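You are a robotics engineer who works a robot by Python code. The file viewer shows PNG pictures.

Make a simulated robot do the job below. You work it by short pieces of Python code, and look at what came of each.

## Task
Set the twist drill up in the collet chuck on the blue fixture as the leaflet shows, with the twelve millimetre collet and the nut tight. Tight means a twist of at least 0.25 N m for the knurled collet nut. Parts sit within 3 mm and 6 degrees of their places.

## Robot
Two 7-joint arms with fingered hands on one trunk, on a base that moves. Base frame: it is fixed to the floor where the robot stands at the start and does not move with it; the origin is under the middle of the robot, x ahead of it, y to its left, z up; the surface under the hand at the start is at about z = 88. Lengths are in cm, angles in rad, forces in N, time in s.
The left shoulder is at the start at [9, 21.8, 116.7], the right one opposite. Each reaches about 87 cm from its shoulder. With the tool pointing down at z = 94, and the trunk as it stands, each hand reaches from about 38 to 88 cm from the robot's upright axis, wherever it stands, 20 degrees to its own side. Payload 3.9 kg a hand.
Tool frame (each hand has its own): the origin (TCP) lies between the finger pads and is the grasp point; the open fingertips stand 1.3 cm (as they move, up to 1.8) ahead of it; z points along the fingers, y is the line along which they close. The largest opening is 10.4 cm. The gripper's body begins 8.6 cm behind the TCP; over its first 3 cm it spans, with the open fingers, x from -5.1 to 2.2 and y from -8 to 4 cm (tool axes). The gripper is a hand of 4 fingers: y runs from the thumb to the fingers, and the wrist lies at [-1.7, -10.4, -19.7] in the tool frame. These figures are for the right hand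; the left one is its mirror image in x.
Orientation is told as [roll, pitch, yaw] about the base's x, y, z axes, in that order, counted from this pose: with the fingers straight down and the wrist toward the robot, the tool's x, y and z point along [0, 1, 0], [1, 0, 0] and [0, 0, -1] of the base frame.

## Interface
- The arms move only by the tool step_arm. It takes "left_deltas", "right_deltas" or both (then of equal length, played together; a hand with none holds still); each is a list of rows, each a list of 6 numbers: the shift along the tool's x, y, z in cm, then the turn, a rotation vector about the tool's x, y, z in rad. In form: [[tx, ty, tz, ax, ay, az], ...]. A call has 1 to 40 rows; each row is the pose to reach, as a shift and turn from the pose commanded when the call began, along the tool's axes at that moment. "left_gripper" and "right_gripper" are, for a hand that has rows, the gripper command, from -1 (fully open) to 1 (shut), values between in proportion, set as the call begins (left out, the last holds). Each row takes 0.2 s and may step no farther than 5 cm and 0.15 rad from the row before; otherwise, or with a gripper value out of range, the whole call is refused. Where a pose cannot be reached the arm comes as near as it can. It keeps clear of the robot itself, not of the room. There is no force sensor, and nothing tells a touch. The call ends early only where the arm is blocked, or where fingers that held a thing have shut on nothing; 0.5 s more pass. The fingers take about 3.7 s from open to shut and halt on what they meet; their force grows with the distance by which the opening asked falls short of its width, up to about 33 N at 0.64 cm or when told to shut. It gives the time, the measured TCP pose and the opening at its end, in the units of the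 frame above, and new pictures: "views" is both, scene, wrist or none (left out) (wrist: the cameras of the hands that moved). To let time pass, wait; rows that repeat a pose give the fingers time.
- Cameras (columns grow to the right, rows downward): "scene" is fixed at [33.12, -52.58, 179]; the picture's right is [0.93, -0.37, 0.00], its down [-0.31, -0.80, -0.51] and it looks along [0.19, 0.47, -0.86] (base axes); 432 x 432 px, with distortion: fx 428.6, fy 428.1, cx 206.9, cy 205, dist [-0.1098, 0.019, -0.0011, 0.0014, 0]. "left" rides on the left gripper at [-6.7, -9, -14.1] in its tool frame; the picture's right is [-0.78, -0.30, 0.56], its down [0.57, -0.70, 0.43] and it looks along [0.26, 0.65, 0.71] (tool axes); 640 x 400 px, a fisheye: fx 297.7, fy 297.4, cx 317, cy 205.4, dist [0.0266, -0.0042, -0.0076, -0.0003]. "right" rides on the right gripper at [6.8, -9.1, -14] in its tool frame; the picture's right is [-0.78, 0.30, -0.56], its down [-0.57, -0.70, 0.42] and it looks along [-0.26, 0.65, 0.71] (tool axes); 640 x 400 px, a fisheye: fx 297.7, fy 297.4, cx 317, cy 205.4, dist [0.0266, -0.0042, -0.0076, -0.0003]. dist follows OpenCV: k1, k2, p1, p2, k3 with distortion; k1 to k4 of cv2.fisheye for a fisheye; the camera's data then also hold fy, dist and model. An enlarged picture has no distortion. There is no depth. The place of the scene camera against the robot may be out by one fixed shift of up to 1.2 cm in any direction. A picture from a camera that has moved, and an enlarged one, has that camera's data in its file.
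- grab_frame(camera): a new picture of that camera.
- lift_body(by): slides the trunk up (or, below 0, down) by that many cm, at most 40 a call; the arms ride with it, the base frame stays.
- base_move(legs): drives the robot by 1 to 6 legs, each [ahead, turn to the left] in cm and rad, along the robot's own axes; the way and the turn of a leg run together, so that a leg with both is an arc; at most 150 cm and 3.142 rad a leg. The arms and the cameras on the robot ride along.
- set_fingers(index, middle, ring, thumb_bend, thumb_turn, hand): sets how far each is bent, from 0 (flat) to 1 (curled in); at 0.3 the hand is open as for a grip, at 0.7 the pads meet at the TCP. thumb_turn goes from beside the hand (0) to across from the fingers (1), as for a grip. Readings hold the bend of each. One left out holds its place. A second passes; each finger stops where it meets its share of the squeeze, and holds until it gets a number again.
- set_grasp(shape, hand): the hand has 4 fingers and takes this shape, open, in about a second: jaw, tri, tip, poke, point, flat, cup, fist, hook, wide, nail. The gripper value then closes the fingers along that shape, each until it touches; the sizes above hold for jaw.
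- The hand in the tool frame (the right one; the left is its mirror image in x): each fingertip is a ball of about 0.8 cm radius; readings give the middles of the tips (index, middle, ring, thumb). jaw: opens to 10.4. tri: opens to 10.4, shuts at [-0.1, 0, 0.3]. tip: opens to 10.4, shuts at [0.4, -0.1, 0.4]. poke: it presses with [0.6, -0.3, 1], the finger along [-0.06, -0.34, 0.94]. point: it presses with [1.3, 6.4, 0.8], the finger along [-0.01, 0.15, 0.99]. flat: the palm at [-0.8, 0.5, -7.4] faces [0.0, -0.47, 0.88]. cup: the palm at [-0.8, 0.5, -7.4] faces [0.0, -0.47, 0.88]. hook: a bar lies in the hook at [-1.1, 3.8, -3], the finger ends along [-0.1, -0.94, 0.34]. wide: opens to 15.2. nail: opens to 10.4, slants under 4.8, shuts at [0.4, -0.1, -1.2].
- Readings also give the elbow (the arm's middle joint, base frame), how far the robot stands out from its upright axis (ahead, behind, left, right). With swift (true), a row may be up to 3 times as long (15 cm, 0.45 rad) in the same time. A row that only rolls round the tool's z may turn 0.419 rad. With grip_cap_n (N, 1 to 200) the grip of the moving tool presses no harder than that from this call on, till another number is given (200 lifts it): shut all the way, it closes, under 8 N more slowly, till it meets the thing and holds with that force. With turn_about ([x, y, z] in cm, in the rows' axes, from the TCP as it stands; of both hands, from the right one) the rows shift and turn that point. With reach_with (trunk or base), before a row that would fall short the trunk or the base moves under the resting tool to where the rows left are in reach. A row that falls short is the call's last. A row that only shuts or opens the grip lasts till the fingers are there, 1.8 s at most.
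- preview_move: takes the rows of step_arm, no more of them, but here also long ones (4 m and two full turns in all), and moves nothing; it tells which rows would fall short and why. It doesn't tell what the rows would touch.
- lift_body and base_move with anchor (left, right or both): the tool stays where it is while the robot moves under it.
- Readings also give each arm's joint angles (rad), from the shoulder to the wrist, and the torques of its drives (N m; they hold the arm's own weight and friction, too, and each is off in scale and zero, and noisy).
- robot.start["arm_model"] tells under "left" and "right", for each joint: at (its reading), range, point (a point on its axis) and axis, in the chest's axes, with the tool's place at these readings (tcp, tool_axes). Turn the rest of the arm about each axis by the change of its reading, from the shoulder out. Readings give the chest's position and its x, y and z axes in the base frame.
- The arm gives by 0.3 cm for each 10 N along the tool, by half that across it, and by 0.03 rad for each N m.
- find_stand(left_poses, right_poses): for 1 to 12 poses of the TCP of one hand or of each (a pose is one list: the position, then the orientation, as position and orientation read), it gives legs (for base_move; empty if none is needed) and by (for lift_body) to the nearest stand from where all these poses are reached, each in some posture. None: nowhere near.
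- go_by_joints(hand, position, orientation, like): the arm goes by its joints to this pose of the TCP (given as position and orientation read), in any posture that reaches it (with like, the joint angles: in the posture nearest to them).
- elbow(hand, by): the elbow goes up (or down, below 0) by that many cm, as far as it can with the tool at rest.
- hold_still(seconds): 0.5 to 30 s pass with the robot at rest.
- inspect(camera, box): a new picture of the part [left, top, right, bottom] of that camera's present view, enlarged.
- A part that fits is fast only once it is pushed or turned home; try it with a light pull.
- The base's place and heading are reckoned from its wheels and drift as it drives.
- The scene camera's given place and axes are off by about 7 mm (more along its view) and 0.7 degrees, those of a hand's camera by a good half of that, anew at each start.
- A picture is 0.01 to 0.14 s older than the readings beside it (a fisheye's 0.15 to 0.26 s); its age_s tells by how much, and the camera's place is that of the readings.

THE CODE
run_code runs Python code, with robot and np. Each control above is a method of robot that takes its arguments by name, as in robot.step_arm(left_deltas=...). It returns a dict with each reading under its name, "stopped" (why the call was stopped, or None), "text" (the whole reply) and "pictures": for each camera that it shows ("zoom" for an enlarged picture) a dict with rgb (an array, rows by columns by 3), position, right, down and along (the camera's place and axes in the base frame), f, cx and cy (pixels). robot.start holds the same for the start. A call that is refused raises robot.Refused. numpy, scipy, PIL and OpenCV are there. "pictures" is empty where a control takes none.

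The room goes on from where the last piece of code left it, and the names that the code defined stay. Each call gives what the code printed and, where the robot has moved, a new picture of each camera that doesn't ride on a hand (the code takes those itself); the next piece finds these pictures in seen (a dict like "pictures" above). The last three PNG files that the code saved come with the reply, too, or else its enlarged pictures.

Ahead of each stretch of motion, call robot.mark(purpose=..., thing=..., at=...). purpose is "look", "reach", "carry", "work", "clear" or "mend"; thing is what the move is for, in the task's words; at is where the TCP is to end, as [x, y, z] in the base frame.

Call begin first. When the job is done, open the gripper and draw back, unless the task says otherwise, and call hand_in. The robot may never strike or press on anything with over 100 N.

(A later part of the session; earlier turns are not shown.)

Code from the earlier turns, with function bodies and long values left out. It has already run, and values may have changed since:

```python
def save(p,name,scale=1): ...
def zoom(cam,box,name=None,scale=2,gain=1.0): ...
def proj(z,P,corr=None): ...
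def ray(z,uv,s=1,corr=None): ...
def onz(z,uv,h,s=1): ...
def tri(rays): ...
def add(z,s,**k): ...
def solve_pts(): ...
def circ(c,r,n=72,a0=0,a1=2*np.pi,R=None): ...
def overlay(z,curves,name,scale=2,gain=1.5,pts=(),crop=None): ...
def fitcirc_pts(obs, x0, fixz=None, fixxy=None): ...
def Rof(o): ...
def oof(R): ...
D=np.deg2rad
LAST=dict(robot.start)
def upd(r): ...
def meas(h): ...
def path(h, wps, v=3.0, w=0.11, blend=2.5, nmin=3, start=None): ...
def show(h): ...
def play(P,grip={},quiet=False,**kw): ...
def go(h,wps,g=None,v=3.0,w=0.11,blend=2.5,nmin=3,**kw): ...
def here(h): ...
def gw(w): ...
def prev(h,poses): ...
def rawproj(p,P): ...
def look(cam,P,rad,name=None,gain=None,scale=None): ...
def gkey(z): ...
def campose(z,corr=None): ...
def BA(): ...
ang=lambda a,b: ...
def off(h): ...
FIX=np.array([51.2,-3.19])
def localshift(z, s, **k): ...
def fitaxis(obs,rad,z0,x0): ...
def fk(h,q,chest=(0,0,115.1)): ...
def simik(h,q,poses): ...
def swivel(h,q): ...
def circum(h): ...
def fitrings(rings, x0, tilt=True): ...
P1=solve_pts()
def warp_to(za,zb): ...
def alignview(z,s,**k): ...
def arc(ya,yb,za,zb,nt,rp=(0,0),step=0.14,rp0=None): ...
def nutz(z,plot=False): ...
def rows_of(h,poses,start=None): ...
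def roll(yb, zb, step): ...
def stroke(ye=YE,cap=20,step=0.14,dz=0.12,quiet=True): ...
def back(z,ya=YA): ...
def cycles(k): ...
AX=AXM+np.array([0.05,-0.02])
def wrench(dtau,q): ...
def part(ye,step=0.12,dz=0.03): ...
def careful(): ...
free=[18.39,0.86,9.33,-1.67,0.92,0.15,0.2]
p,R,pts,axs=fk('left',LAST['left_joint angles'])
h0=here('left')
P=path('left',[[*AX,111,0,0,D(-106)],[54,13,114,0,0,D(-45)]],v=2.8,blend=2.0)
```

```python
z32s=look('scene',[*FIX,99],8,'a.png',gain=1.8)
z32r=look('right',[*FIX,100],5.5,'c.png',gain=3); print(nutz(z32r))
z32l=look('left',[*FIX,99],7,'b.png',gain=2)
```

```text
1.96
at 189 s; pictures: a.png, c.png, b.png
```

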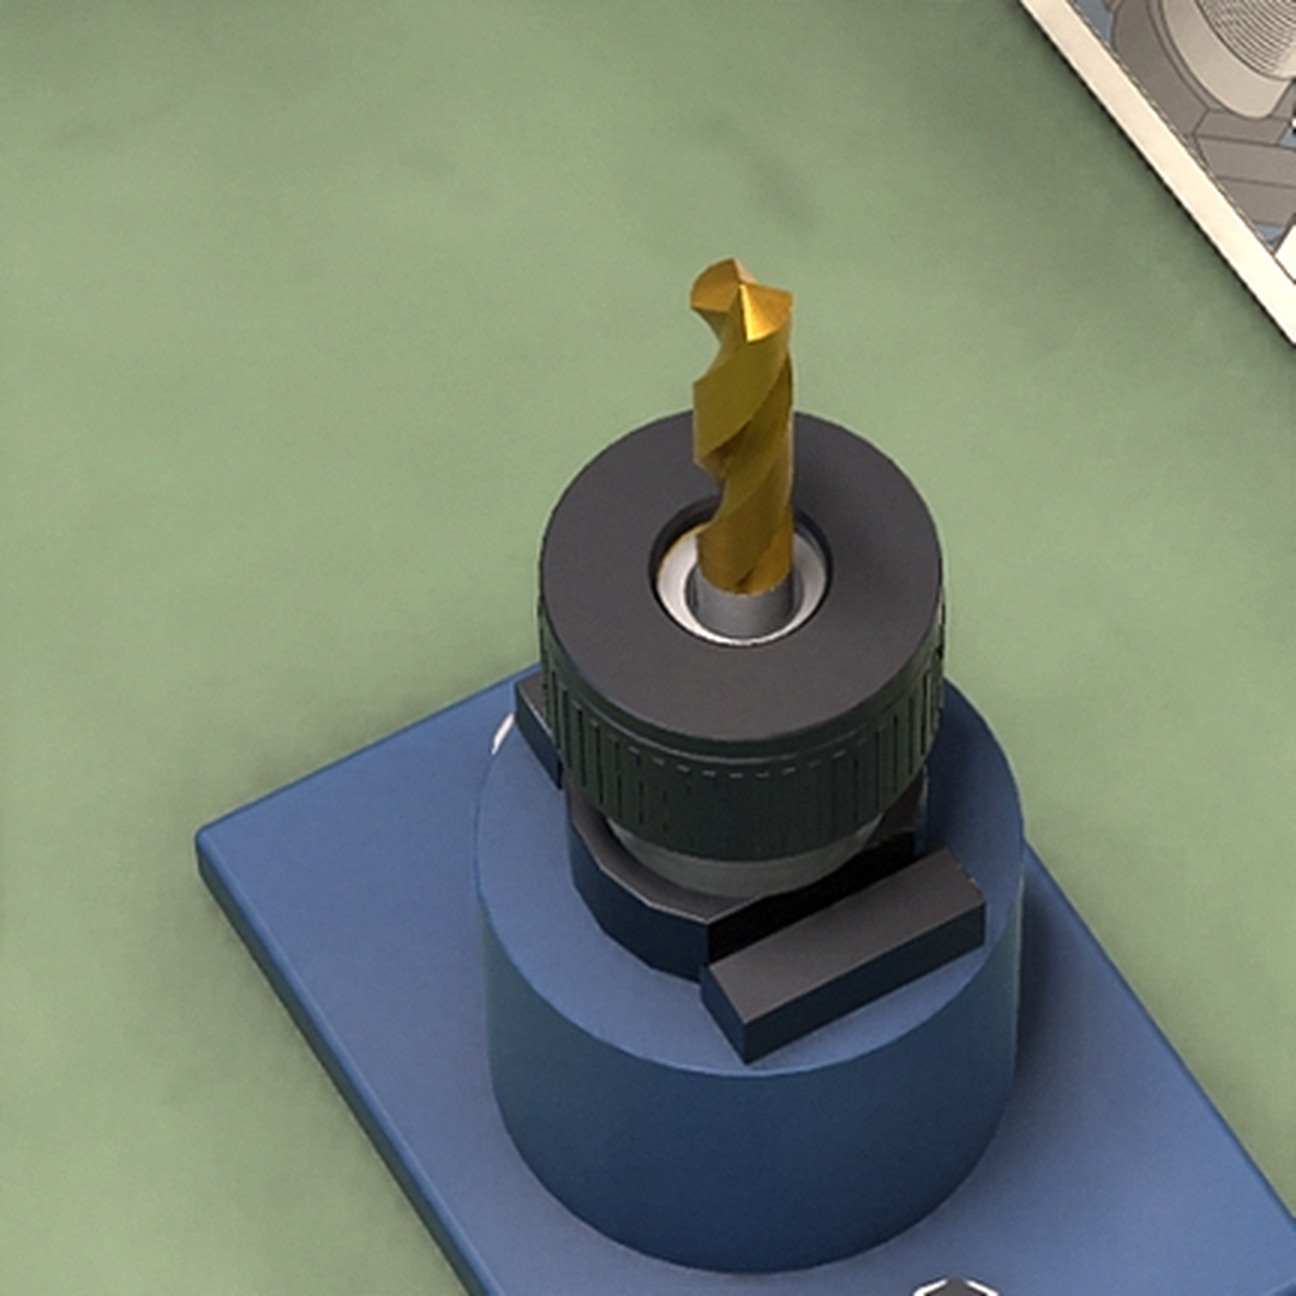

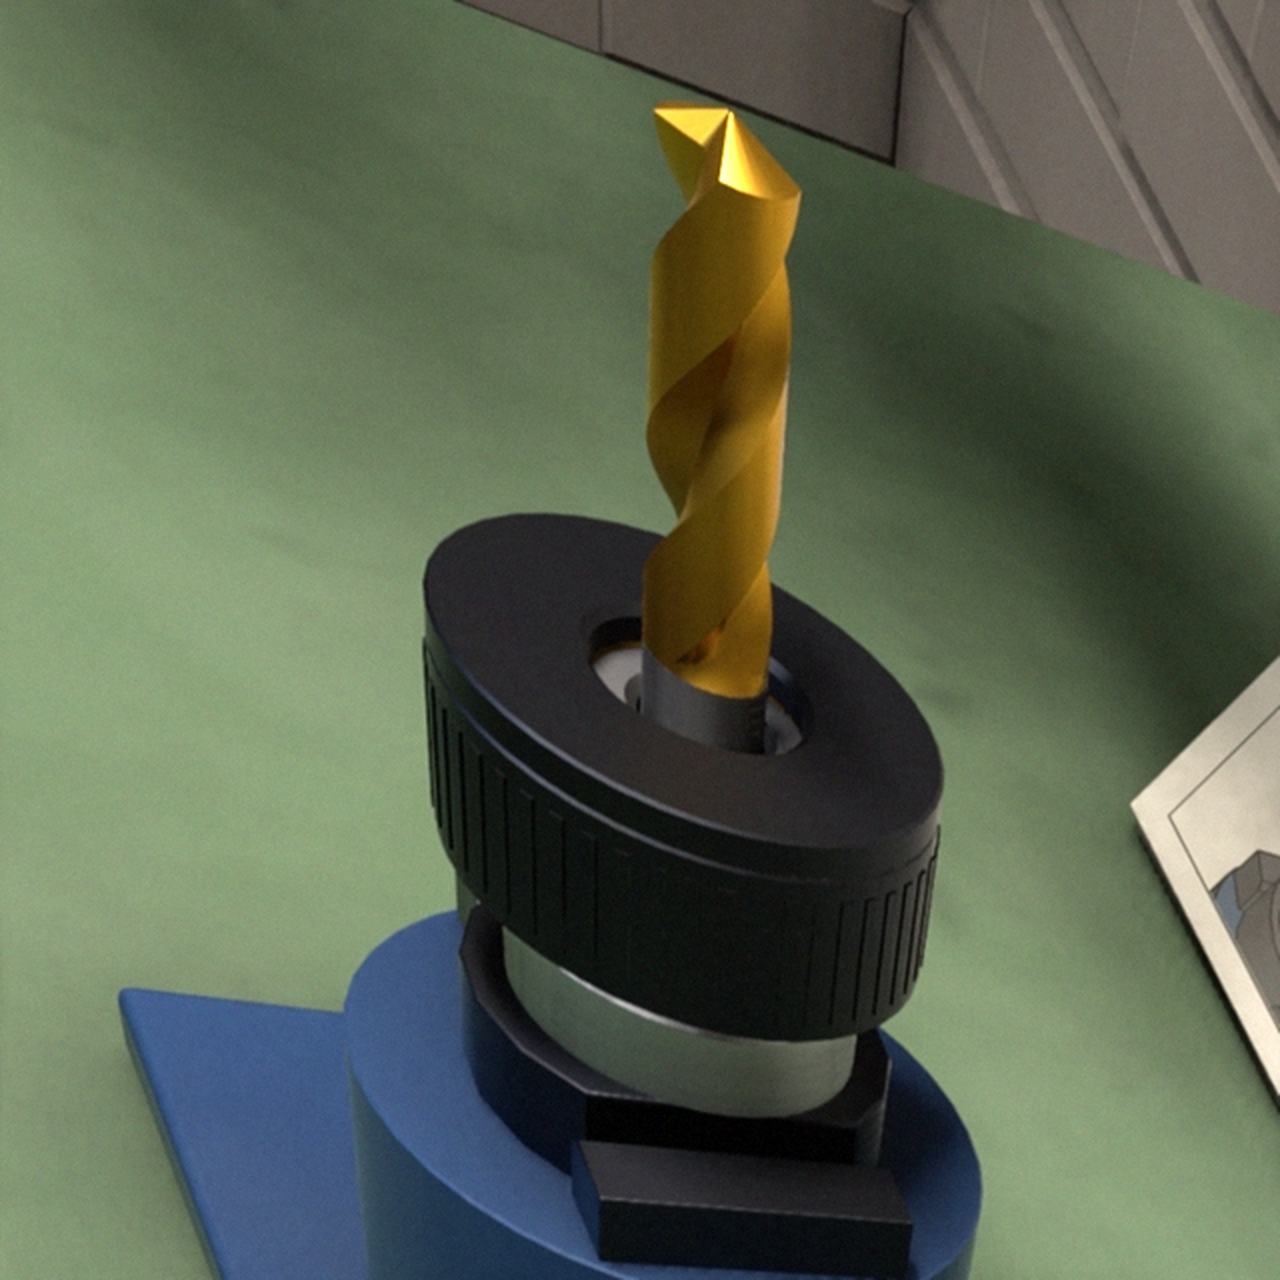

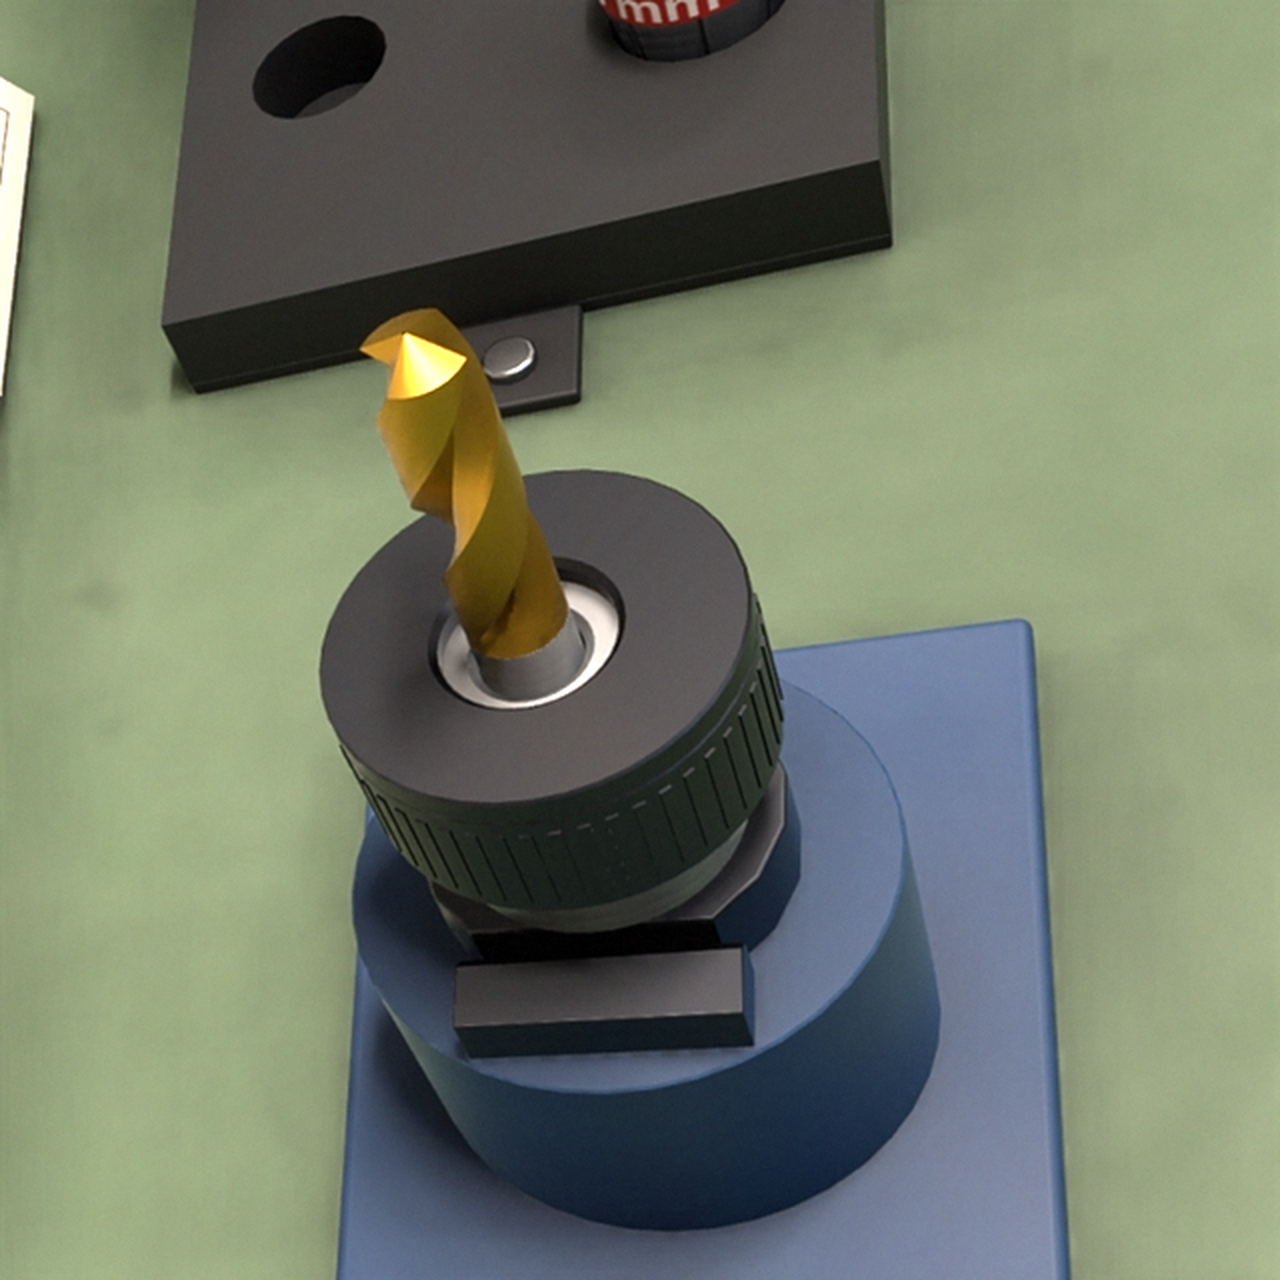

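```python
print(alignview(z32l,2,Aon=(742,1013),Aof=(454,1026),tFL=(163,325),tNL=(879,159),tabL=(510,358)))
print(alignview(z32r,2,Bin=(580,1141),Bif=(894,1168),Bon=(600,1198),Bof=(911,1220),pNL=(122,990)))
print('tip',tri([ray(z32s,(741,281),3),ray(z32r,(730,110),2),ray(z32l,(406,332),2)]))
a=tri([ray(z32s,(708,922),3),ray(z32r,(587,1094),2)]); b=tri([ray(z32s,(914,830),3),ray(z32r,(853,1127),2)]); print(a,b)
a,b=onz(z32s,(708,922),95.56,3),onz(z32s,(914,830),95.56,3); c,d=onz(z32l,(714,919),95.56,2),onz(z32l,(470,931),95.56,2)
print('flats',np.degrees(np.arctan2(*(b-a)[1::-1])),np.degrees(np.arctan2(*(d-c)[1::-1])),'jaws 9.2; centre',(a+b+c+d)/4,'across',np.linalg.norm(a-c),'jaw top',P1['Bon'][0][2])
```

```text
(array([0.058, 0.14 , 0.028]), np.float64(0.02738161988911436))
(array([-0.169, -0.002,  0.254]), np.float64(0.030252568259026447))
tip (array([ 51.158,  -3.22 , 106.34 ]), [np.float64(0.0061630284609932055), np.float64(0.009416470880638924), np.float64(0.0070223329117935366)])
(array([49.888, -5.074, 95.521]), [np.float64(0.014545469759950866), np.float64(0.014545469759954263)]) (array([52.822, -4.803, 95.612]), [np.float64(0.020034888698666025), np.float64(0.020034888698655155)])
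flats 6.208879761726156 7.137172175777094 jaws 9.2; centre [51.154 -3.185 95.56 ] across 3.494082129204684 jaw top 95.09838290566121
at 189 s; pictures: none, as the robot has not moved
```

Request:
hand_in()

```text
Handed in.
```

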